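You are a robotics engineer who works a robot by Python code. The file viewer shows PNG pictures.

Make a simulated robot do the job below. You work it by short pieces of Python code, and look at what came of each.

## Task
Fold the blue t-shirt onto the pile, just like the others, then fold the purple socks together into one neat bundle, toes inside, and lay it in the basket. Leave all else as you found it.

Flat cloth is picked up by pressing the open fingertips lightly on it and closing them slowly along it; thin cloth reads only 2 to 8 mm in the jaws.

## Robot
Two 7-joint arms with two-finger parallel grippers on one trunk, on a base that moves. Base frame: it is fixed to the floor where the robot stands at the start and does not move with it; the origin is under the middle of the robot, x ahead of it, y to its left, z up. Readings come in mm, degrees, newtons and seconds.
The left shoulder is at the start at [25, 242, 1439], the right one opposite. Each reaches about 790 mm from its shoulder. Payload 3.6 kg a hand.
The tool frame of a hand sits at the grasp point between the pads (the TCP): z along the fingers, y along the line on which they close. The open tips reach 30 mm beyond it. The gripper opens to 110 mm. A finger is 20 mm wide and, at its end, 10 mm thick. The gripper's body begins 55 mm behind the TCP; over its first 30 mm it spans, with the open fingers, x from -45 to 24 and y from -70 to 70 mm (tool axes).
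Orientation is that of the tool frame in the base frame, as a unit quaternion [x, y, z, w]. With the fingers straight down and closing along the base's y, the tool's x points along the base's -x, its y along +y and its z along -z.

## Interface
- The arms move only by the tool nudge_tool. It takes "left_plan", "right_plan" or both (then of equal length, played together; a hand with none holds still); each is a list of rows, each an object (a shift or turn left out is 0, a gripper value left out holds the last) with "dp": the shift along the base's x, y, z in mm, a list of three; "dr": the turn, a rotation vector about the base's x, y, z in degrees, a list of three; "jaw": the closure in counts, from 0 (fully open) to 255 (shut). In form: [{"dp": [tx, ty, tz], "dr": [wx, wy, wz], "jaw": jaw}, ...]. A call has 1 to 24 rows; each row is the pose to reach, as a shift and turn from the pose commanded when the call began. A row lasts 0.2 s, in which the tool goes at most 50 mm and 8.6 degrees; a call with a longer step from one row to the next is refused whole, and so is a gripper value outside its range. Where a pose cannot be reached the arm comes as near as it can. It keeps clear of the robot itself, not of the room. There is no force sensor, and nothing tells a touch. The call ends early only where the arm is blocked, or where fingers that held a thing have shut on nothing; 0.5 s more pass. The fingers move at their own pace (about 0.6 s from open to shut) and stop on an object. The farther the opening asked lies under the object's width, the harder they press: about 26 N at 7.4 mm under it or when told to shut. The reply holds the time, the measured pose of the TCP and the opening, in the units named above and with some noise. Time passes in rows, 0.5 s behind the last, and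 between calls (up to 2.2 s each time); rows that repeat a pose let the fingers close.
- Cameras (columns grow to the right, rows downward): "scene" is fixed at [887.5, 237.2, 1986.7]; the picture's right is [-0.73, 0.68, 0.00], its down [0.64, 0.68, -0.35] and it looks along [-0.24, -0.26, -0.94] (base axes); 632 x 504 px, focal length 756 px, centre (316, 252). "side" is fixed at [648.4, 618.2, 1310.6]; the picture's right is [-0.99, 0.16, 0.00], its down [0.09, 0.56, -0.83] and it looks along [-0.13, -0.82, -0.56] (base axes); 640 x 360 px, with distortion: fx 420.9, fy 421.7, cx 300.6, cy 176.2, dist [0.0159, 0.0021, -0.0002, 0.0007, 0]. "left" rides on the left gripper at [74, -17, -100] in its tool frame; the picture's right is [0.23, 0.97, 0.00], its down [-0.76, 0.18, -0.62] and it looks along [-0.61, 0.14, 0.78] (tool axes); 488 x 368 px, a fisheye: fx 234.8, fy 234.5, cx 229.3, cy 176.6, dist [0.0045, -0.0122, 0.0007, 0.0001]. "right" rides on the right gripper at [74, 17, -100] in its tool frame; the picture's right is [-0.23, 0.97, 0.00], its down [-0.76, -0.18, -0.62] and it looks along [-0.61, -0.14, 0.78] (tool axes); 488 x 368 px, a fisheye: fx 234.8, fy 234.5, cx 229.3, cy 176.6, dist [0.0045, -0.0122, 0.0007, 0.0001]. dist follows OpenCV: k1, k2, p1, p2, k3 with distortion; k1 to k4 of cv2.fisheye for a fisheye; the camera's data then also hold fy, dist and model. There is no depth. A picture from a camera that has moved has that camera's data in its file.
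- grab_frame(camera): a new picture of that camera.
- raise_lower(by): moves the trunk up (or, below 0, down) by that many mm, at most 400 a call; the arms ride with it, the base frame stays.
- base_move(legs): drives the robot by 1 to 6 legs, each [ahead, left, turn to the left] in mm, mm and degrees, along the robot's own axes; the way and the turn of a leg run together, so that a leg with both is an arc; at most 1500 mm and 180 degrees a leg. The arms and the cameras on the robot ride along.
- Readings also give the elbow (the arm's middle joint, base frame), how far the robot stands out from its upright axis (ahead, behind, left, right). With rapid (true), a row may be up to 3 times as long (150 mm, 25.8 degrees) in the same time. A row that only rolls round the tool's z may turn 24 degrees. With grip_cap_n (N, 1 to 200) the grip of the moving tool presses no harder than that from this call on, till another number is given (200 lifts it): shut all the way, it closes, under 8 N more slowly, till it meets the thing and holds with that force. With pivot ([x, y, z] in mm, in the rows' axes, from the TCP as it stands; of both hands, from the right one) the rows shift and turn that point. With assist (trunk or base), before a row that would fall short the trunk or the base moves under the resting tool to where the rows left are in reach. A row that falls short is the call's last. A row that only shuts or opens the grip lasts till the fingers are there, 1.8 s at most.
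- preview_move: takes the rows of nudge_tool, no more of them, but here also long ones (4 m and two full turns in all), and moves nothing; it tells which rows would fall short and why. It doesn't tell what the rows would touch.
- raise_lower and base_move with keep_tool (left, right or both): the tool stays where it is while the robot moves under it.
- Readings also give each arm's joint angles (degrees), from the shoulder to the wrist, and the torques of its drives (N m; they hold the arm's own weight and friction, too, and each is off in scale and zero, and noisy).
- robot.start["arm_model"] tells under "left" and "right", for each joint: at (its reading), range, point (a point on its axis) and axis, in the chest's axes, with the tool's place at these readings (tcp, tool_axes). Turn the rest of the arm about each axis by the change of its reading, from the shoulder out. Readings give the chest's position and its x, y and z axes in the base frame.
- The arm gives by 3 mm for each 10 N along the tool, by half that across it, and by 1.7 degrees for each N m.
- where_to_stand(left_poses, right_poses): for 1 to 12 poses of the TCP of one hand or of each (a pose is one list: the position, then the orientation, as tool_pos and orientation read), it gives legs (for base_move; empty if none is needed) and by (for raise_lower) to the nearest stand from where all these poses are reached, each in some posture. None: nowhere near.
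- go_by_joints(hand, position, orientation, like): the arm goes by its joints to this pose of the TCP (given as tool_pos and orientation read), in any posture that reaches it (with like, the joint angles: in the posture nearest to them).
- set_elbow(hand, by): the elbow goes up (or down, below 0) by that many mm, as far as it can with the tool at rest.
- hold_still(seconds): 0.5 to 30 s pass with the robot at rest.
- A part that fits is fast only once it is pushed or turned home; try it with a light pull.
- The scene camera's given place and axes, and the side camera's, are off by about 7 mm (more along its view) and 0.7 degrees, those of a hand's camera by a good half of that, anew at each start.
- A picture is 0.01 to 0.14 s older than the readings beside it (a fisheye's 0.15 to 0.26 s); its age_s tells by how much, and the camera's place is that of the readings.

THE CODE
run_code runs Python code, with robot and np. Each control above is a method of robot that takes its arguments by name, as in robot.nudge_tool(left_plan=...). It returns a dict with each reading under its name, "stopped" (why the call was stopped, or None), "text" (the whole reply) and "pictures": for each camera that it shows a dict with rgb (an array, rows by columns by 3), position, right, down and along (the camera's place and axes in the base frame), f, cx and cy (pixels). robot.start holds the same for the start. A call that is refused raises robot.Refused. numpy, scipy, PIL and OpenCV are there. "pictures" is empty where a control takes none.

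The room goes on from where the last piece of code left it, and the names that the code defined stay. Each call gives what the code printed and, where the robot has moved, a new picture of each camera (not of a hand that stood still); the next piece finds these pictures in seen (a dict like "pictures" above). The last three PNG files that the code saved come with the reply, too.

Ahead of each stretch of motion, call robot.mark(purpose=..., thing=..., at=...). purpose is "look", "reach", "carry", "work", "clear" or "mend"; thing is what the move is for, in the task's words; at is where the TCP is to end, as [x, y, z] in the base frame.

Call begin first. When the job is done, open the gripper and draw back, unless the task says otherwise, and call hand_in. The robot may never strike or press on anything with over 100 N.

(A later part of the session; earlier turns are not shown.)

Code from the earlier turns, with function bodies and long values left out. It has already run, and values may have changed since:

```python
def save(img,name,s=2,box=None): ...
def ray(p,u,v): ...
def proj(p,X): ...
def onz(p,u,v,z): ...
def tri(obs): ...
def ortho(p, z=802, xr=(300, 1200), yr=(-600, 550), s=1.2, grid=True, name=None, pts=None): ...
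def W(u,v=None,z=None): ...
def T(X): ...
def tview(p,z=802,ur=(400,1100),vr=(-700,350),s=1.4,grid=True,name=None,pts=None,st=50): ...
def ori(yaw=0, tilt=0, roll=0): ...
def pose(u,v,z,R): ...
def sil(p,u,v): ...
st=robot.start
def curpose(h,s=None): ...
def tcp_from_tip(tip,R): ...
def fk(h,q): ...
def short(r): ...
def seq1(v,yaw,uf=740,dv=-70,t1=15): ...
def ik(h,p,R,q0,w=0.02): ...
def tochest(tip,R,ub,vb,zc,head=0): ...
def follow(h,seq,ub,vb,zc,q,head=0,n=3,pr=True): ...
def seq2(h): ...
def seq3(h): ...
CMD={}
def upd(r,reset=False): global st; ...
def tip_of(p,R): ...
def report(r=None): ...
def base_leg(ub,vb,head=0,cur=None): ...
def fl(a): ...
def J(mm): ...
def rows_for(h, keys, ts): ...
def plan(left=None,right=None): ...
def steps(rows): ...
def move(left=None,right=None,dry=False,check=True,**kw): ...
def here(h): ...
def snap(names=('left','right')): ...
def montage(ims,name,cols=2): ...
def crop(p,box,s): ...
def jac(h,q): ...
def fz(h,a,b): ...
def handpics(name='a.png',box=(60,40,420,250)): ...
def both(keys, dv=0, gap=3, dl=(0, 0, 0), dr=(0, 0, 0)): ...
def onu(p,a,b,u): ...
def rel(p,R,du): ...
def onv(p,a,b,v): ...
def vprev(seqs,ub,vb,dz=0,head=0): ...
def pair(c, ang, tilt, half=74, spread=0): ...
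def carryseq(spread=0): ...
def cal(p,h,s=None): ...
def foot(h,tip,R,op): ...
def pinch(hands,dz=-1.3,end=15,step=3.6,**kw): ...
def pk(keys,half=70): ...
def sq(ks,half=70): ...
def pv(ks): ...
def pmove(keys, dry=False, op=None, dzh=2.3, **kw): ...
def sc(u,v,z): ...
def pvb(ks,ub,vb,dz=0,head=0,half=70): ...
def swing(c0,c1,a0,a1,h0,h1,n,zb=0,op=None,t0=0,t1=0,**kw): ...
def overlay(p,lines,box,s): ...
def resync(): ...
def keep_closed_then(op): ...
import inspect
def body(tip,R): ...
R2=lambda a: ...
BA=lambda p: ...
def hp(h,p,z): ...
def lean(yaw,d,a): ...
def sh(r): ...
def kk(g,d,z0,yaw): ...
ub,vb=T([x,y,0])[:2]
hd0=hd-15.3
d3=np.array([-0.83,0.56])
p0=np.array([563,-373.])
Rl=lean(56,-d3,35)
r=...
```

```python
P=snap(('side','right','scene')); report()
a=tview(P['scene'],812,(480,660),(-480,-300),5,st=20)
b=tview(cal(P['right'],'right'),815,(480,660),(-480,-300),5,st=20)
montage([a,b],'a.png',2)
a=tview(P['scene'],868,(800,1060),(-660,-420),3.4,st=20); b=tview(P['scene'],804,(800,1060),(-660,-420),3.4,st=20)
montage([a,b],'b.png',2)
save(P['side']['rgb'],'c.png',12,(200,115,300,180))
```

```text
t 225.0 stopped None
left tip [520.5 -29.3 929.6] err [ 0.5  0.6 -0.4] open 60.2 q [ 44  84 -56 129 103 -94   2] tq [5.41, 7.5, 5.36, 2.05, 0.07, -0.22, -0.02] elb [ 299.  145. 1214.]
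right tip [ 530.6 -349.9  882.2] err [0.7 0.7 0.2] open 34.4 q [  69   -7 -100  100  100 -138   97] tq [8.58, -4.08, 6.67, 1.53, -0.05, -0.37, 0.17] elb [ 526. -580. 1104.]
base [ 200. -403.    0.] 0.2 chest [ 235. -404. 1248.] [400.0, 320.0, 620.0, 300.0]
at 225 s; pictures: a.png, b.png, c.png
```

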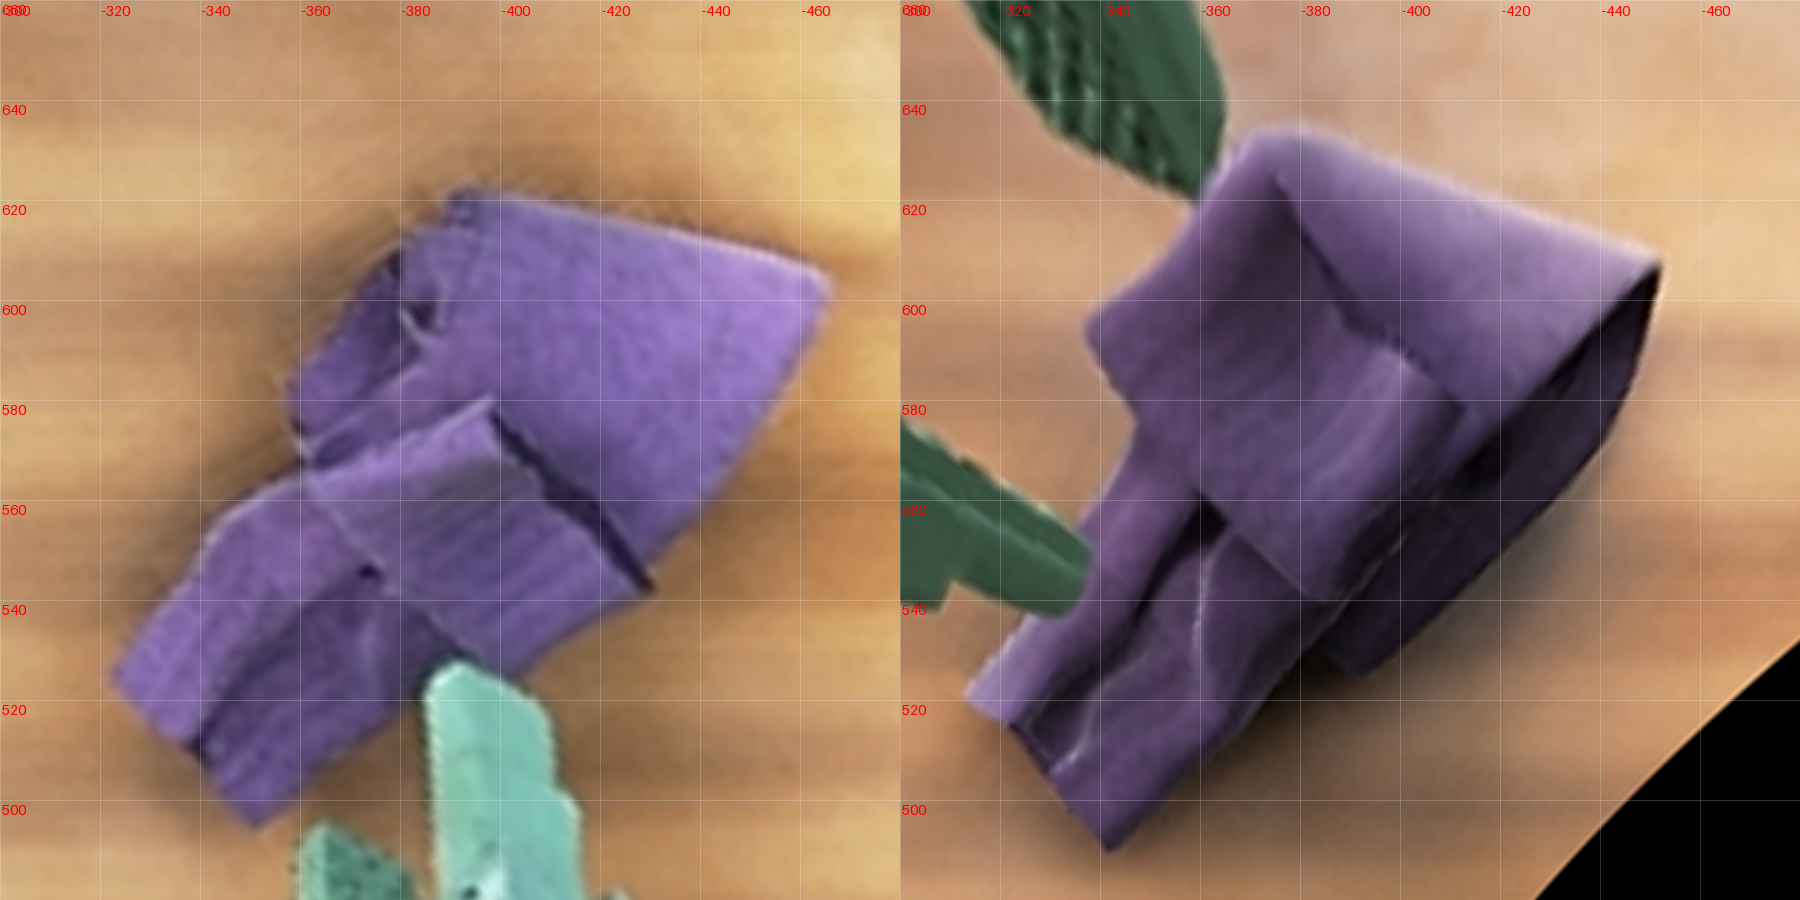

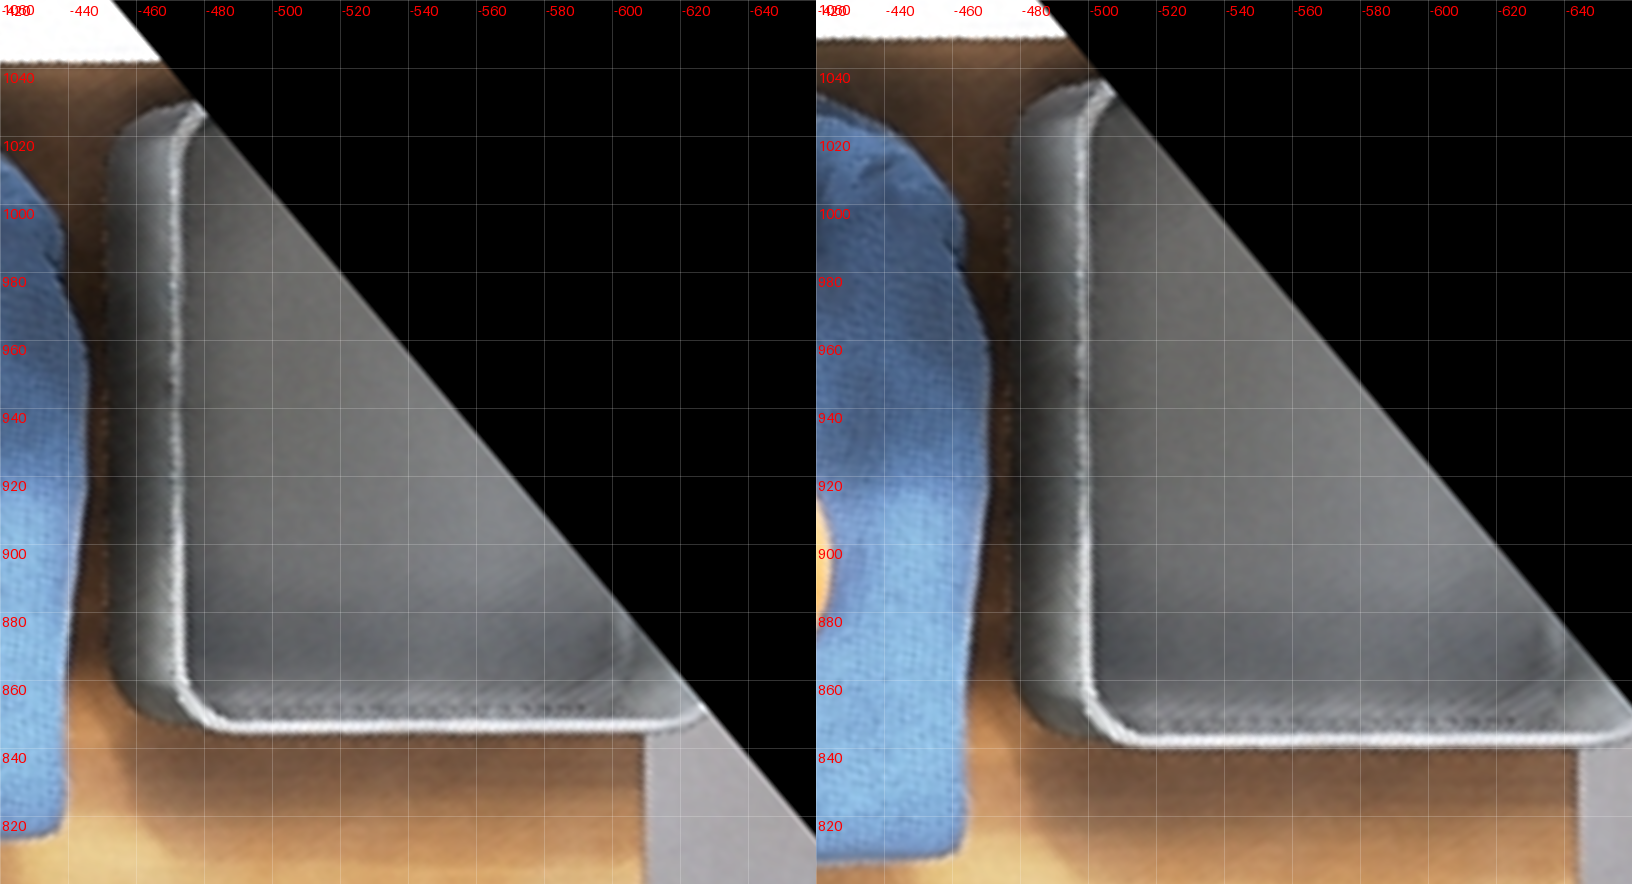

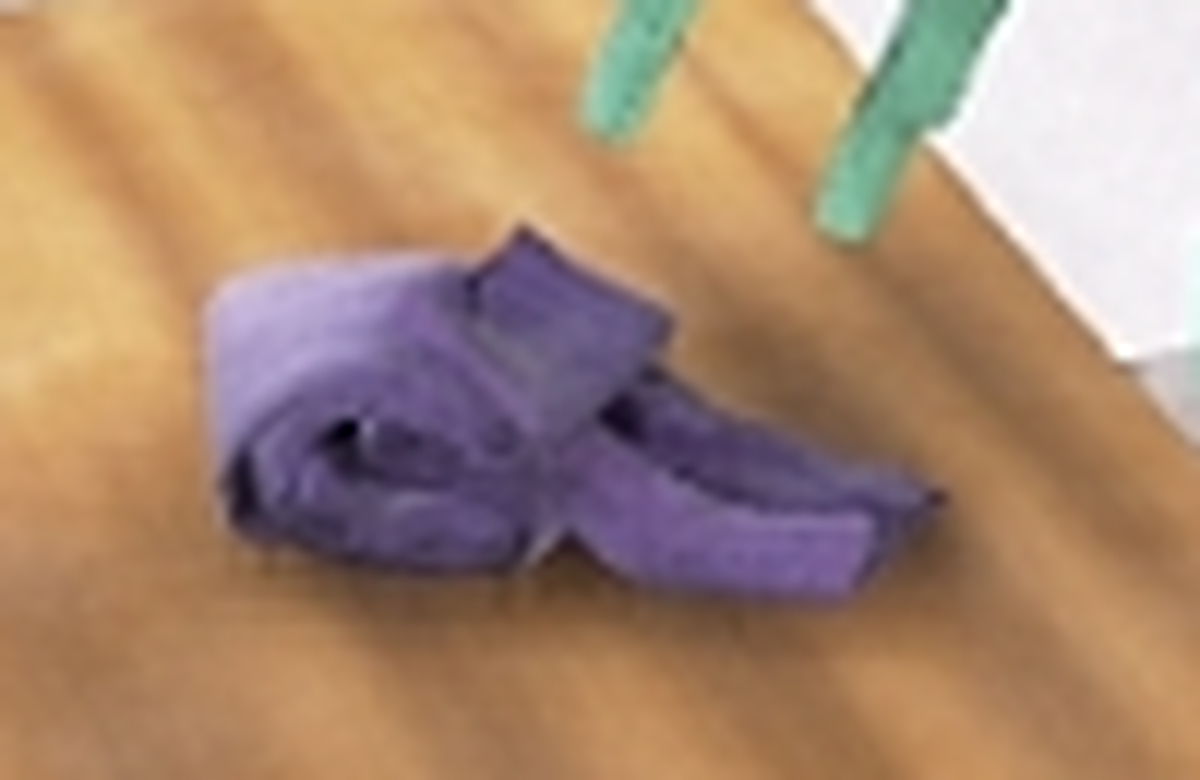

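```python
aa=np.array([0.76,-0.65]); gB=np.array([579,-392.])
for l0 in (0,10,15):
    print('pick',l0,sh(vprev({'right':[(np.r_[gB,880],lean(139.5,aa,l0)),(np.r_[gB,806],lean(139.5,aa,l0)),(np.r_[gB,930],lean(139.5,aa,l0)),((760,-500,945),ori(175,l0+10))]},ub,vb,0,hd0)))
for (bu,bv,dz) in ((200,-403,0),(250,-403,0),(280,-403,0),(280,-360,0),(280,-403,-60)):
    for l0 in (0,10,15):
        seq={'right':[((700,-480,945),ori(150,l0)),((860,-540,945),ori(180,l0+15)),((965,-540,930),ori(180,l0+25)),((965,-540,865),ori(180,l0+25)),((915,-540,810),ori(180,l0))]}
        print(bu,bv,dz,l0,sh(vprev(seq,bu,bv,dz,0)))
```

```text
pick 0 every row is in reach
pick 10 every row is in reach
pick 15 every row is in reach
200 -403 0 0 right hand would fall short: row 3, 4, 5 (row 3: the arm is stretched; short by 49.0 mm and 5.0 degrees)
200 -403 0 10 right hand would fall short: row 3, 4, 5 (row 3: the arm is stretched; short by 8.0 mm and 1.0 degrees)
200 -403 0 15 right hand would fall short: row 4, 5 (row 4: the arm is stretched; short by 42.0 mm and 0.0 degrees)
250 -403 0 0 right hand would fall short: row 4, 5 (row 4: the arm is stretched; short by 8.0 mm and 0.0 degrees)
250 -403 0 10 right hand would fall short: row 5 (row 5: the arm is stretched; short by 23.0 mm and 10.0 degrees)
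250 -403 0 15 right hand would fall short: row 5 (row 5: the arm is stretched; short by 3.0 mm and 2.0 degrees)
280 -403 0 0 right hand would fall short: row 5 (row 5: the arm is stretched; short by 29.0 mm and 12.0 degrees)
280 -403 0 10 every row is in reach
280 -403 0 15 every row is in reach
280 -360 0 0 right hand would fall short: row 5 (row 5: the arm is stretched; short by 22.0 mm and 9.0 degrees)
280 -360 0 10 every row is in reach
280 -360 0 15 every row is in reach
280 -403 -60 0 right hand would fall short: row 5 (row 5: the arm is stretched; short by 55.0 mm and 25.0 degrees)
280 -403 -60 10 right hand would fall short: row 5 (row 5: the arm is stretched; short by 21.0 mm and 9.0 degrees)
280 -403 -60 15 every row is in reach
at 225 s; pictures: scene, side
```

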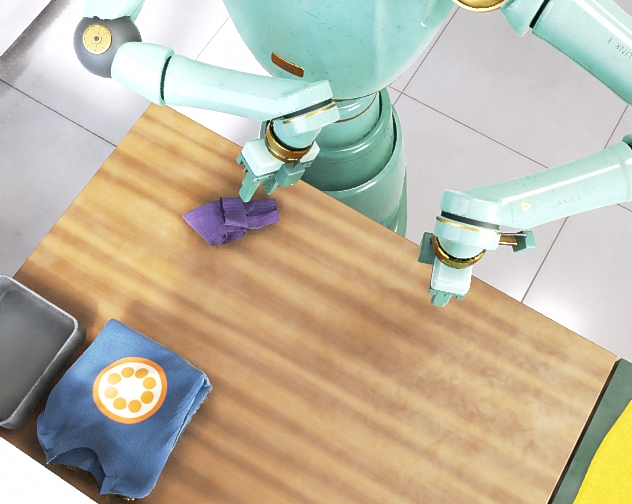

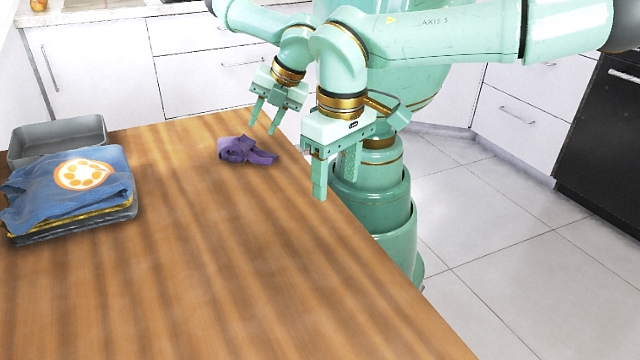

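```python
gB=np.array([581.5,-394.]); RB=lean(139.5,aa,13)
robot.mark(purpose='reach',thing='bundle of purple socks',at=fl(tcp_from_tip(np.r_[gB,807],RB)))
r=move(right=[(7,(560,-376,886),lean(104,aa,18),80),(13,np.r_[gB,862],RB,96)])
if r:
    P=snap(('side','right','scene'))
    a=tview(cal(P['right'],'right'),812,(480,660),(-480,-300),5,st=20,pts=foot('right',np.r_[gB,807],RB,96))
    montage([a,crop(P['right'],(70,10,370,220),3)],'a.png',2)
    save(P['side']['rgb'],'b.png',9,(185,95,300,180))
```

```text
t 227.9 stopped None
left tip [520.5 -29.3 929.7] err [ 0.5  0.6 -0.3] open 60.2 q [ 44  84 -56 129 103 -94   2] tq [5.17, 7.4, 5.34, 2.02, 0.03, -0.19, -0.03] elb [ 299.  145. 1214.]
right tip [ 581.9 -393.7  861.6] err [ 0.3  0.3 -0.4] open 96.3 q [  57    6  -81   98   91 -134   -6] tq [9.47, -3.26, 6.19, 3.36, -0.02, -0.13, 0.18] elb [ 502. -647. 1054.]
base [ 200. -403.    0.] 0.2 chest [ 235. -405. 1248.] [420.0, 320.0, 620.0, 310.0]
at 228 s; pictures: scene, right, side, a.png, b.png
```

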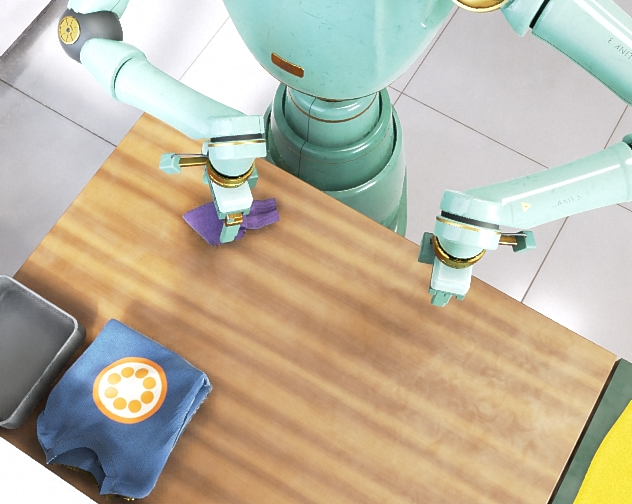

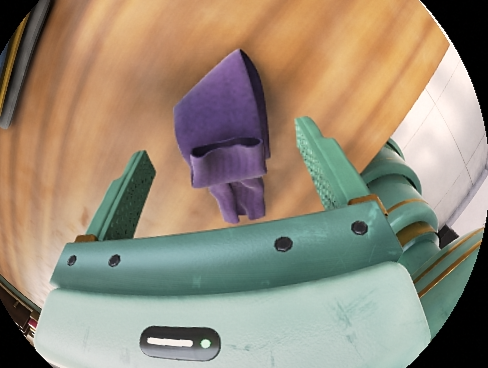

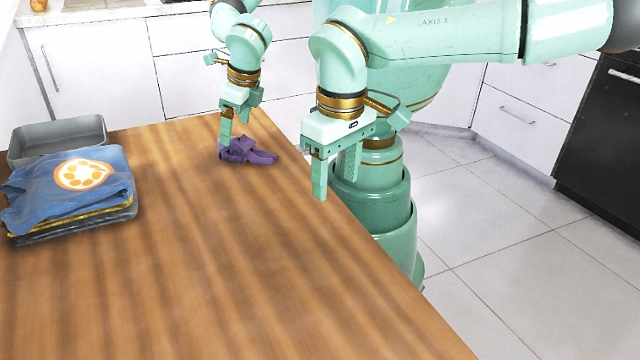

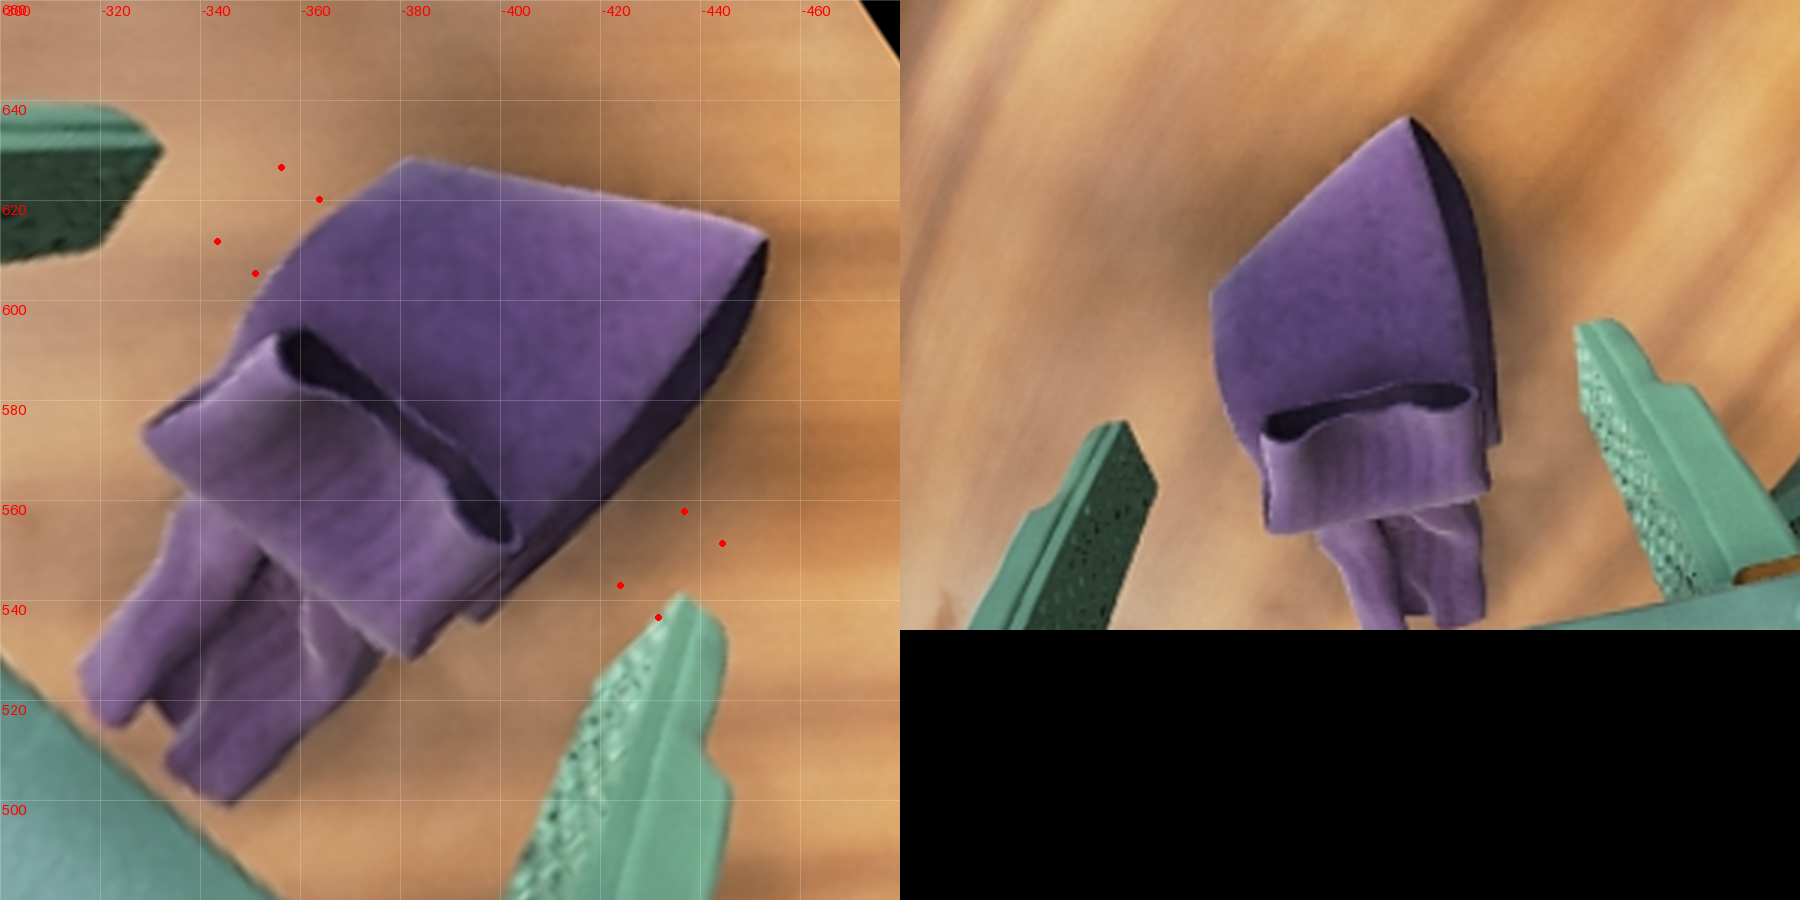

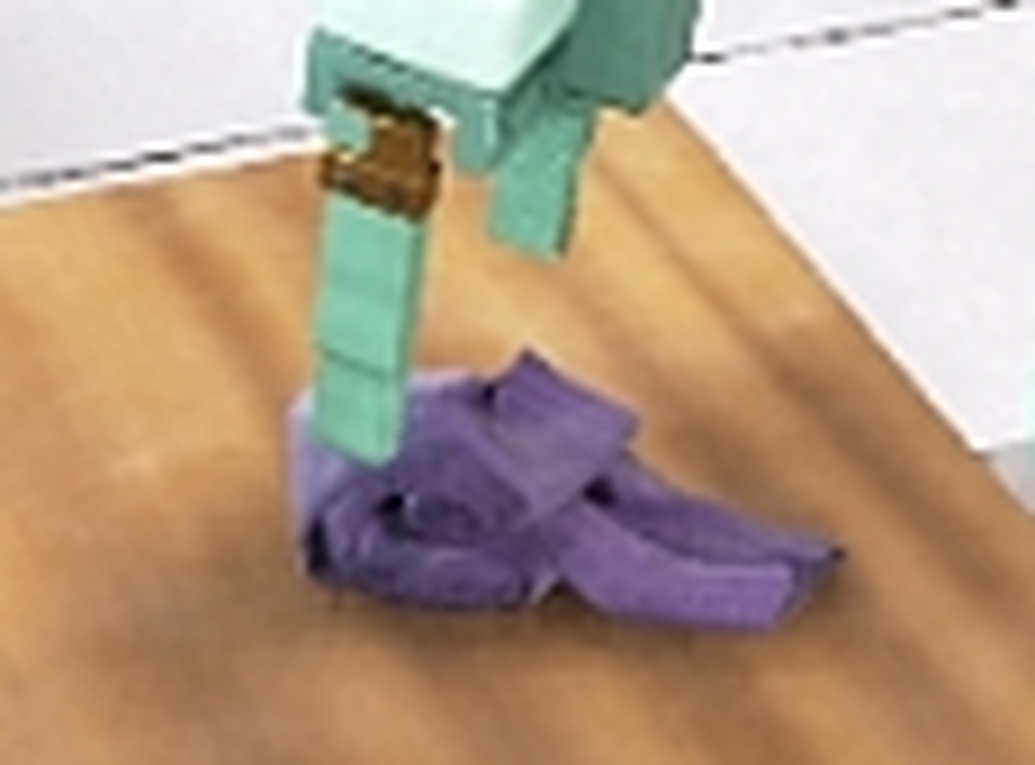

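```python
s0=dict(st)
gB=np.array([582,-389.])
r=move(right=[(6,np.r_[gB,807],RB,96),(7,np.r_[gB,806.8],RB,90),(11,np.r_[gB,806.5],RB,46)])
print(fz('right',s0,st))
if r:
    P=snap(('side','right','scene'))
    montage([crop(P['right'],(70,10,370,220),3.4),crop(P['side'],(185,100,300,180),9)],'a.png',1)
    tview(P['scene'],815,(480,660),(-480,-300),5,st=20,name='b.png')
```

```text
t 236.1 stopped None
left tip [520.5 -29.4 929.8] err [ 0.5  0.5 -0.2] open 60.2 q [ 44  84 -56 129 103 -94   2] tq [5.29, 7.34, 5.31, 2.06, 0.05, -0.19, -0.01] elb [ 299.  145. 1214.]
right tip [ 582.5 -388.2  806.3] err [ 0.6  0.8 -0.2] open 45.1 q [  51    4  -82   89   77 -123  -16] tq [8.69, -3.8, 5.58, 3.27, 0.0, -0.03, 0.14] elb [ 482. -639. 1031.]
base [ 200. -403.    0.] 0.2 chest [ 235. -405. 1248.] [420.0, 320.0, 620.0, 300.0]
1.5
at 236 s; pictures: scene, right, side, a.png, b.png
```

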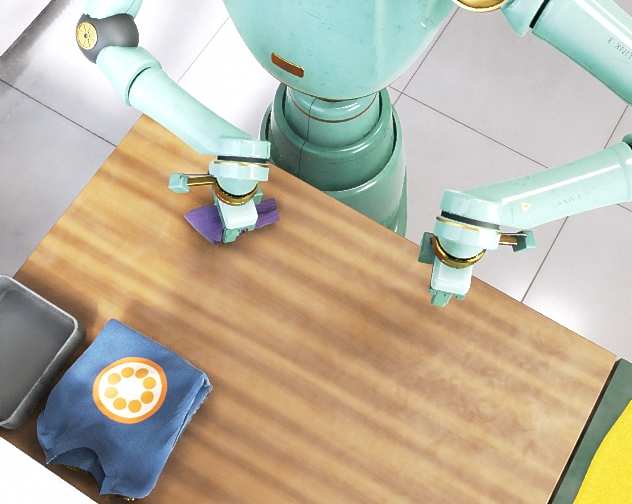

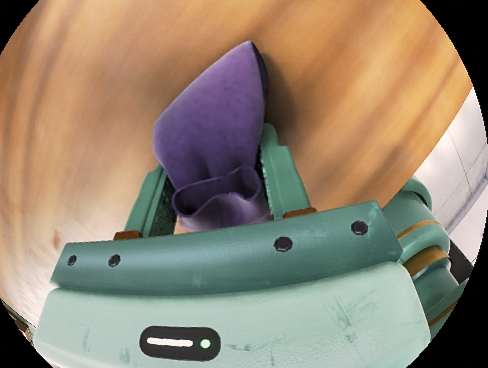

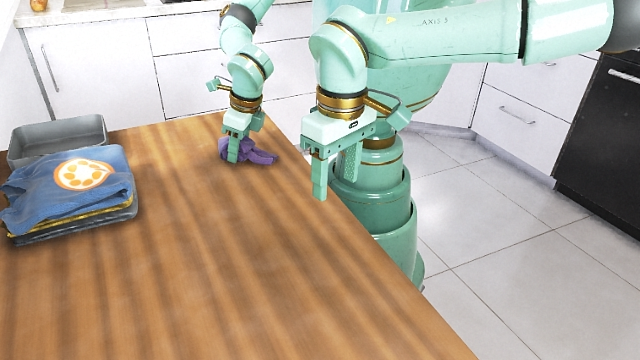

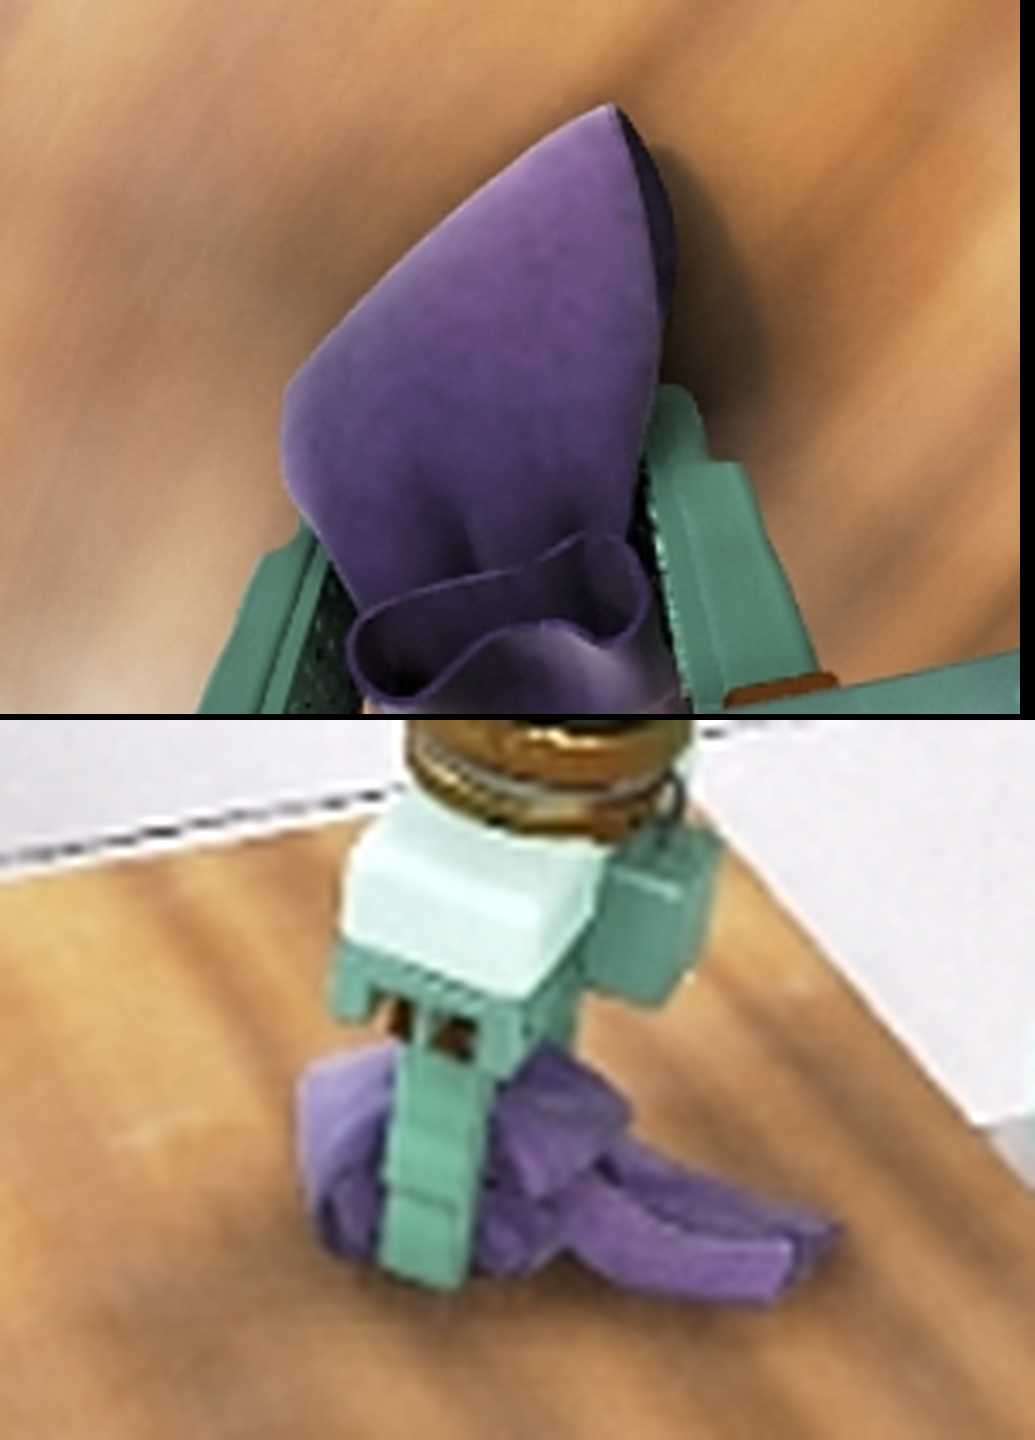

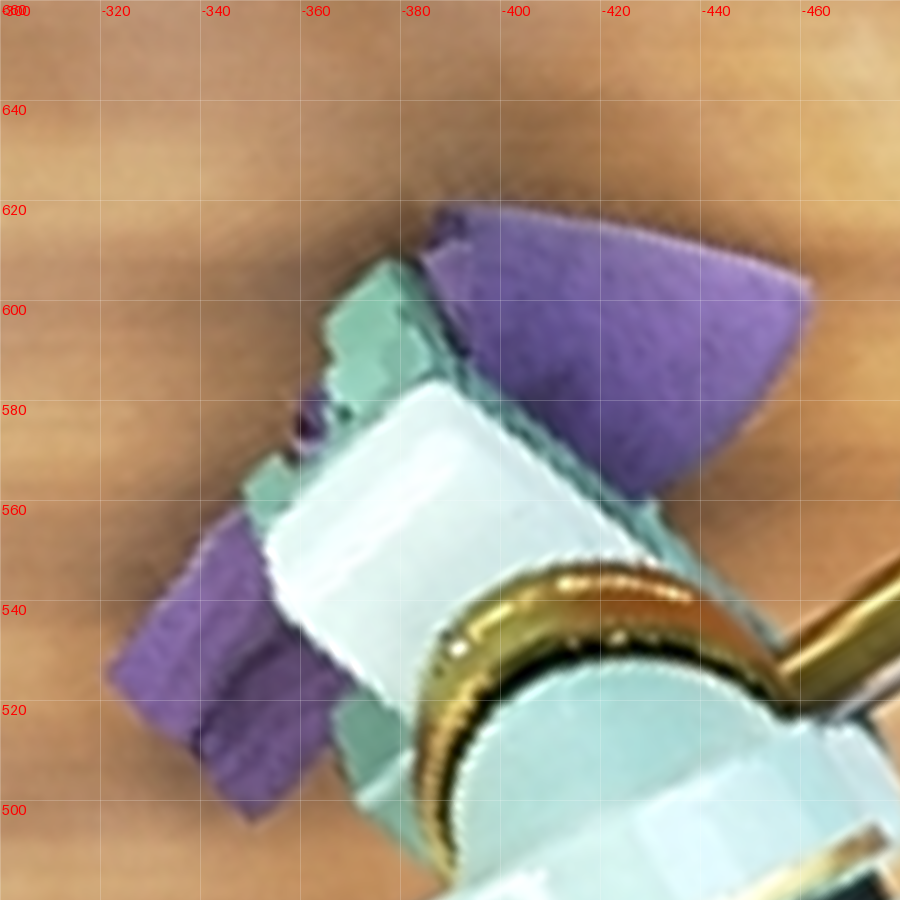

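```python
robot.mark(purpose='carry',thing='bundle of purple socks into the basket',at=fl(tcp_from_tip((915,-540,811),ori(180,13))))
r=move(right=[(2,np.r_[gB,810],RB,41),(6,np.r_[gB+[8,-6],852],lean(142,(0.79,-0.61),15),41),(11,(640,-445,900),lean(162,(0.95,-0.31),22),41)])
if r:
    P=snap(('side','right','scene'))
    montage([crop(P['right'],(70,10,370,220),3.4),crop(P['side'],(150,70,290,170),7.3)],'a.png',1)
    tview(P['scene'],900,(540,720),(-540,-360),5,st=20,name='b.png')
```

```text
t 238.7 stopped None
left tip [520.5 -29.4 929.8] err [ 0.5  0.5 -0.2] open 60.2 q [ 44  84 -56 129 103 -94   2] tq [5.45, 7.35, 5.52, 1.99, 0.02, -0.25, -0.02] elb [ 299.  145. 1214.]
right tip [ 641.2 -444.2  900.1] err [1.  0.8 0.1] open 40.0 q [  60   16  -78  106   82 -130  -36] tq [11.36, -1.6, 6.71, 2.61, -0.27, -0.25, 0.27] elb [ 508. -702. 1071.]
base [ 200. -403.    0.] 0.2 chest [ 235. -405. 1249.] [470.0, 320.0, 620.0, 350.0]
at 239 s; pictures: scene, right, side, a.png, b.png
```

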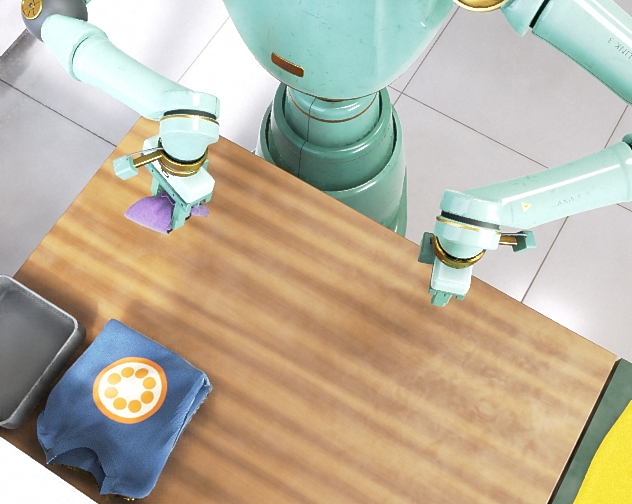

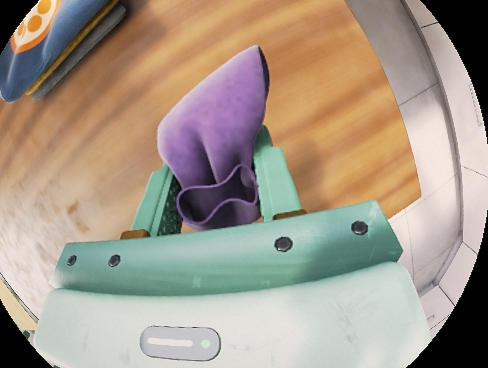

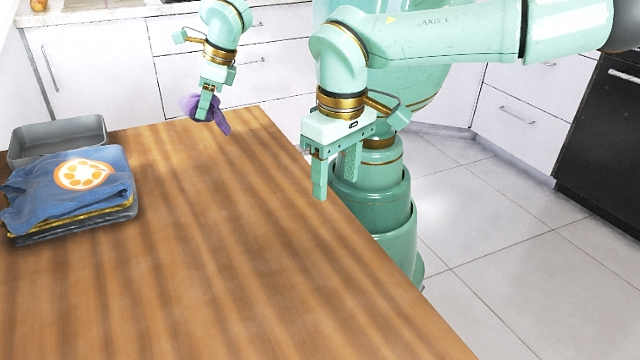

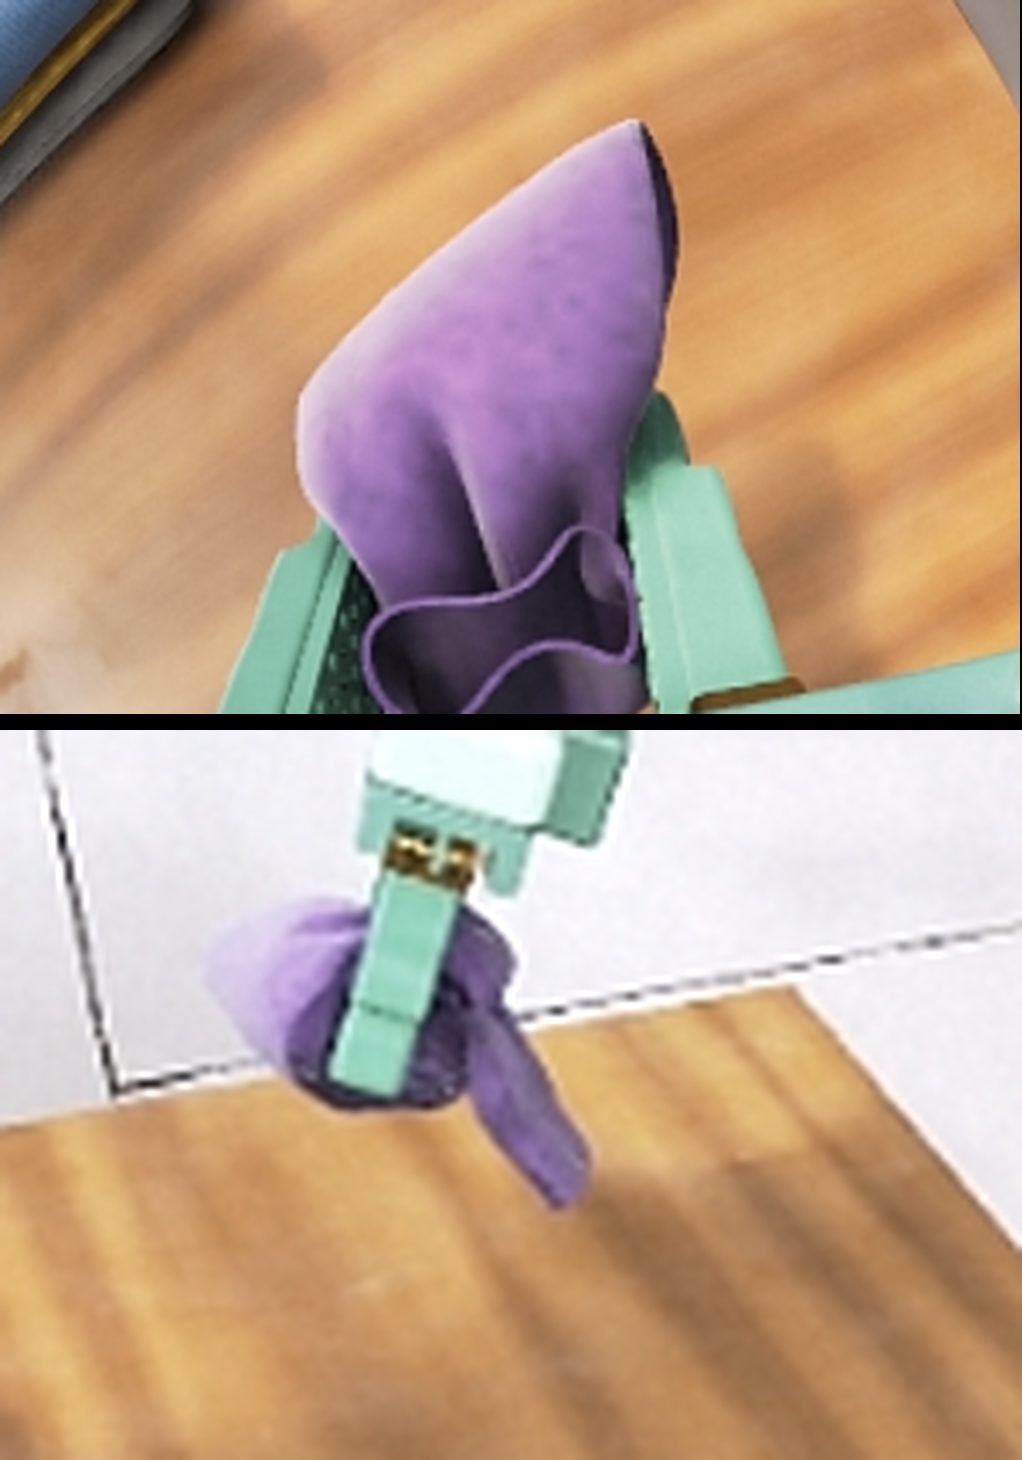

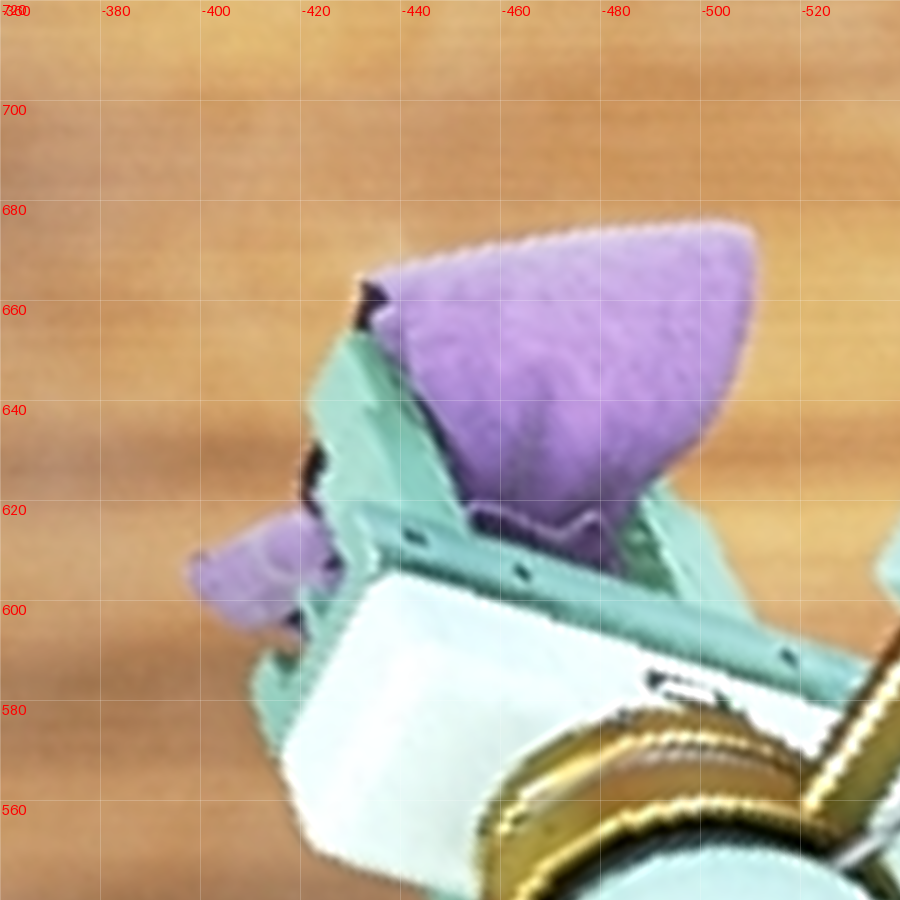

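```python
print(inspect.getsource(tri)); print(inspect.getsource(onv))
tip=tip_of(*CMD['right'])
print('finger tip in side',proj(P['side'],W(*(tip+[-6+8,-10+24,-3]))[None]))
for nm,px,v in (('tail end',(226.7,135.1),-420),('tail end b',(230.5,129.5),-445),('root',(217.1,108.4),-425),('bottom',(204,121.8),-435),('Z crest',(220,103),-425),('finger',(200.3,119),-430)):
    print(nm,np.round(onv(P['side'],px,v)))
```

```text
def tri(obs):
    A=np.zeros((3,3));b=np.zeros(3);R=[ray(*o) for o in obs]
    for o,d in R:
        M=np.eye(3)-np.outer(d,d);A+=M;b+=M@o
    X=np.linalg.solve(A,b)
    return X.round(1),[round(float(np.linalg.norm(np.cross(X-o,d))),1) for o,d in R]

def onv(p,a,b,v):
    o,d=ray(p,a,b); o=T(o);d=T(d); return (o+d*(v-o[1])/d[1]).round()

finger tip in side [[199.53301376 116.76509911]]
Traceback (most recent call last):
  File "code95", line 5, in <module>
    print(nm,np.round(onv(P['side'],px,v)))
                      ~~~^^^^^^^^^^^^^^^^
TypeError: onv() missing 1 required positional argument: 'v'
at 239 s; pictures: none, as the robot has not moved
```

```python
for nm,px,v in (('tail end',(226.7,135.1),-415),('tail end b',(230.5,129.5),-440),('root',(217.1,108.4),-425),('bottom',(204,121.8),-430),('Z crest',(220,103),-425),('finger',(200.3,119),-428)):
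    print(nm,onv(P['side'],px[0],px[1],v))
X,e=tri([(P['side'],226.7,135.1),(P['scene'],207,213)]); print(T(X).round(),e)
X,e=tri([(P['side'],200.3,119),(P['scene'],176,228)]); print(T(X).round(),e)
save(P['scene']['rgb'],'a.png',8,(110,160,230,250))
```

```text
tail end [ 590. -415.  848.]
tail end b [ 574. -440.  846.]
root [ 602. -425.  912.]
bottom [ 634. -430.  884.]
Z crest [ 595. -425.  923.]
finger [ 642. -428.  893.]
[ 588. -421.  844.] [0.7, 0.7]
[ 644. -431.  891.] [3.2, 3.2]
at 239 s; pictures: a.png
```

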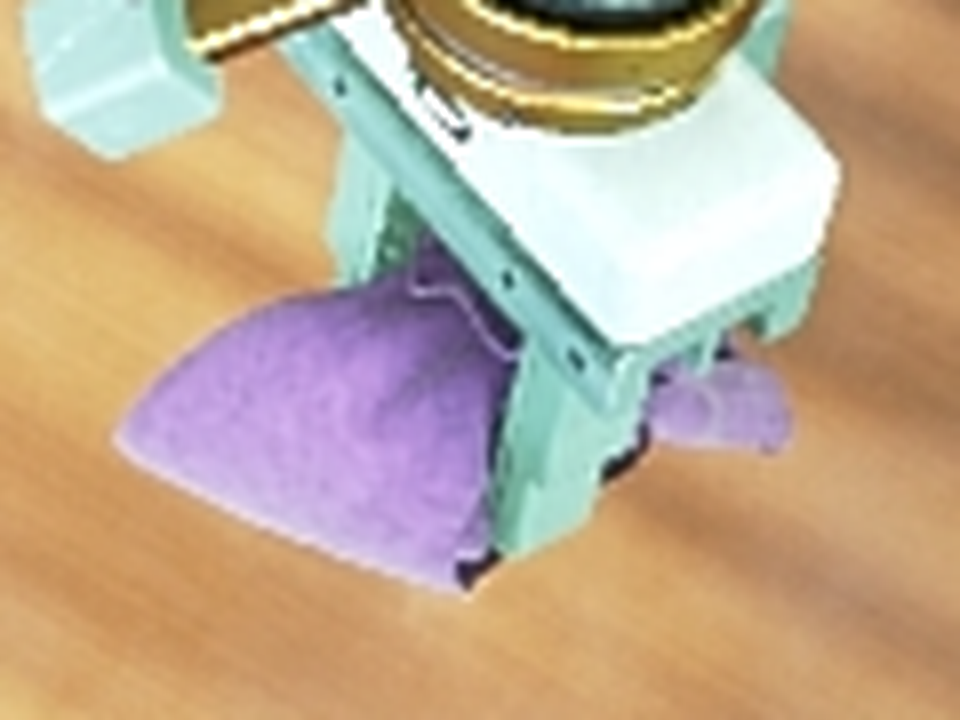

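```python
seq={'right':[((790,-495,950),ori(175,30)),((900,-542,955),ori(180,35)),((972,-542,890),ori(180,36)),((972,-542,866),ori(180,36)),((940,-542,836),ori(180,26)),((918,-542,814),ori(180,13))]}
tx=sh(vprev(seq,278,-365,0,0)); print(tx)
if 'every row' in tx:
    r=robot.base_move(legs=[base_leg(278,-365)]); upd(r,True); report()
    r=move(right=[(5,(795,-495,950),lean(175,(1,-0.09),30),41),(10,(915,-541,952),ori(180,35),41),(15,(970,-542,886),ori(180,36),41)])
    if r:
        P=snap(('side','right','scene'))
        montage([crop(P['right'],(0,0,488,260),2.1),crop(P['side'],(0,70,140,180),7.3)],'a.png',1)
        save(P['scene']['rgb'],'b.png',6,(0,240,150,440))
```

```text
every row is in reach
t 242.1 stopped None
left tip [600.5   7.7 929.4] err [0. 0. 0.] open 60.2 q [ 44  84 -56 129 103 -94   2] tq [5.5, 7.25, 5.41, 1.92, 0.09, -0.21, -0.05] elb [ 379.  183. 1214.]
right tip [ 719.  -407.5  899.3] err [0. 0. 0.] open 40.0 q [  60   15  -78  106   82 -130  -35] tq [10.89, -2.08, 6.59, 3.16, -0.14, -0.24, 0.11] elb [ 585. -664. 1071.]
base [ 273. -365.    0.] 0.5 chest [ 313. -367. 1249.] [470.0, 300.0, 620.0, 350.0]
t 246.3 stopped None
left tip [599.9   7.4 929.5] err [-0.6 -0.4  0.1] open 60.2 q [ 44  84 -56 129 103 -94   2] tq [5.31, 7.43, 5.35, 2.07, 0.05, -0.22, -0.07] elb [ 379.  183. 1214.]
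right tip [ 969.2 -541.   885.9] err [-0.7  0.8 -0.1] open 40.0 q [  65   21  -68   62   54  -68 -116] tq [14.89, 0.74, 5.65, 2.02, -0.22, 0.2, 0.19] elb [ 597. -694. 1103.]
base [ 273. -365.    0.] 0.5 chest [ 313. -367. 1249.] [700.0, 300.0, 620.0, 400.0]
at 246 s; pictures: scene, right, left, side, a.png, b.png
```

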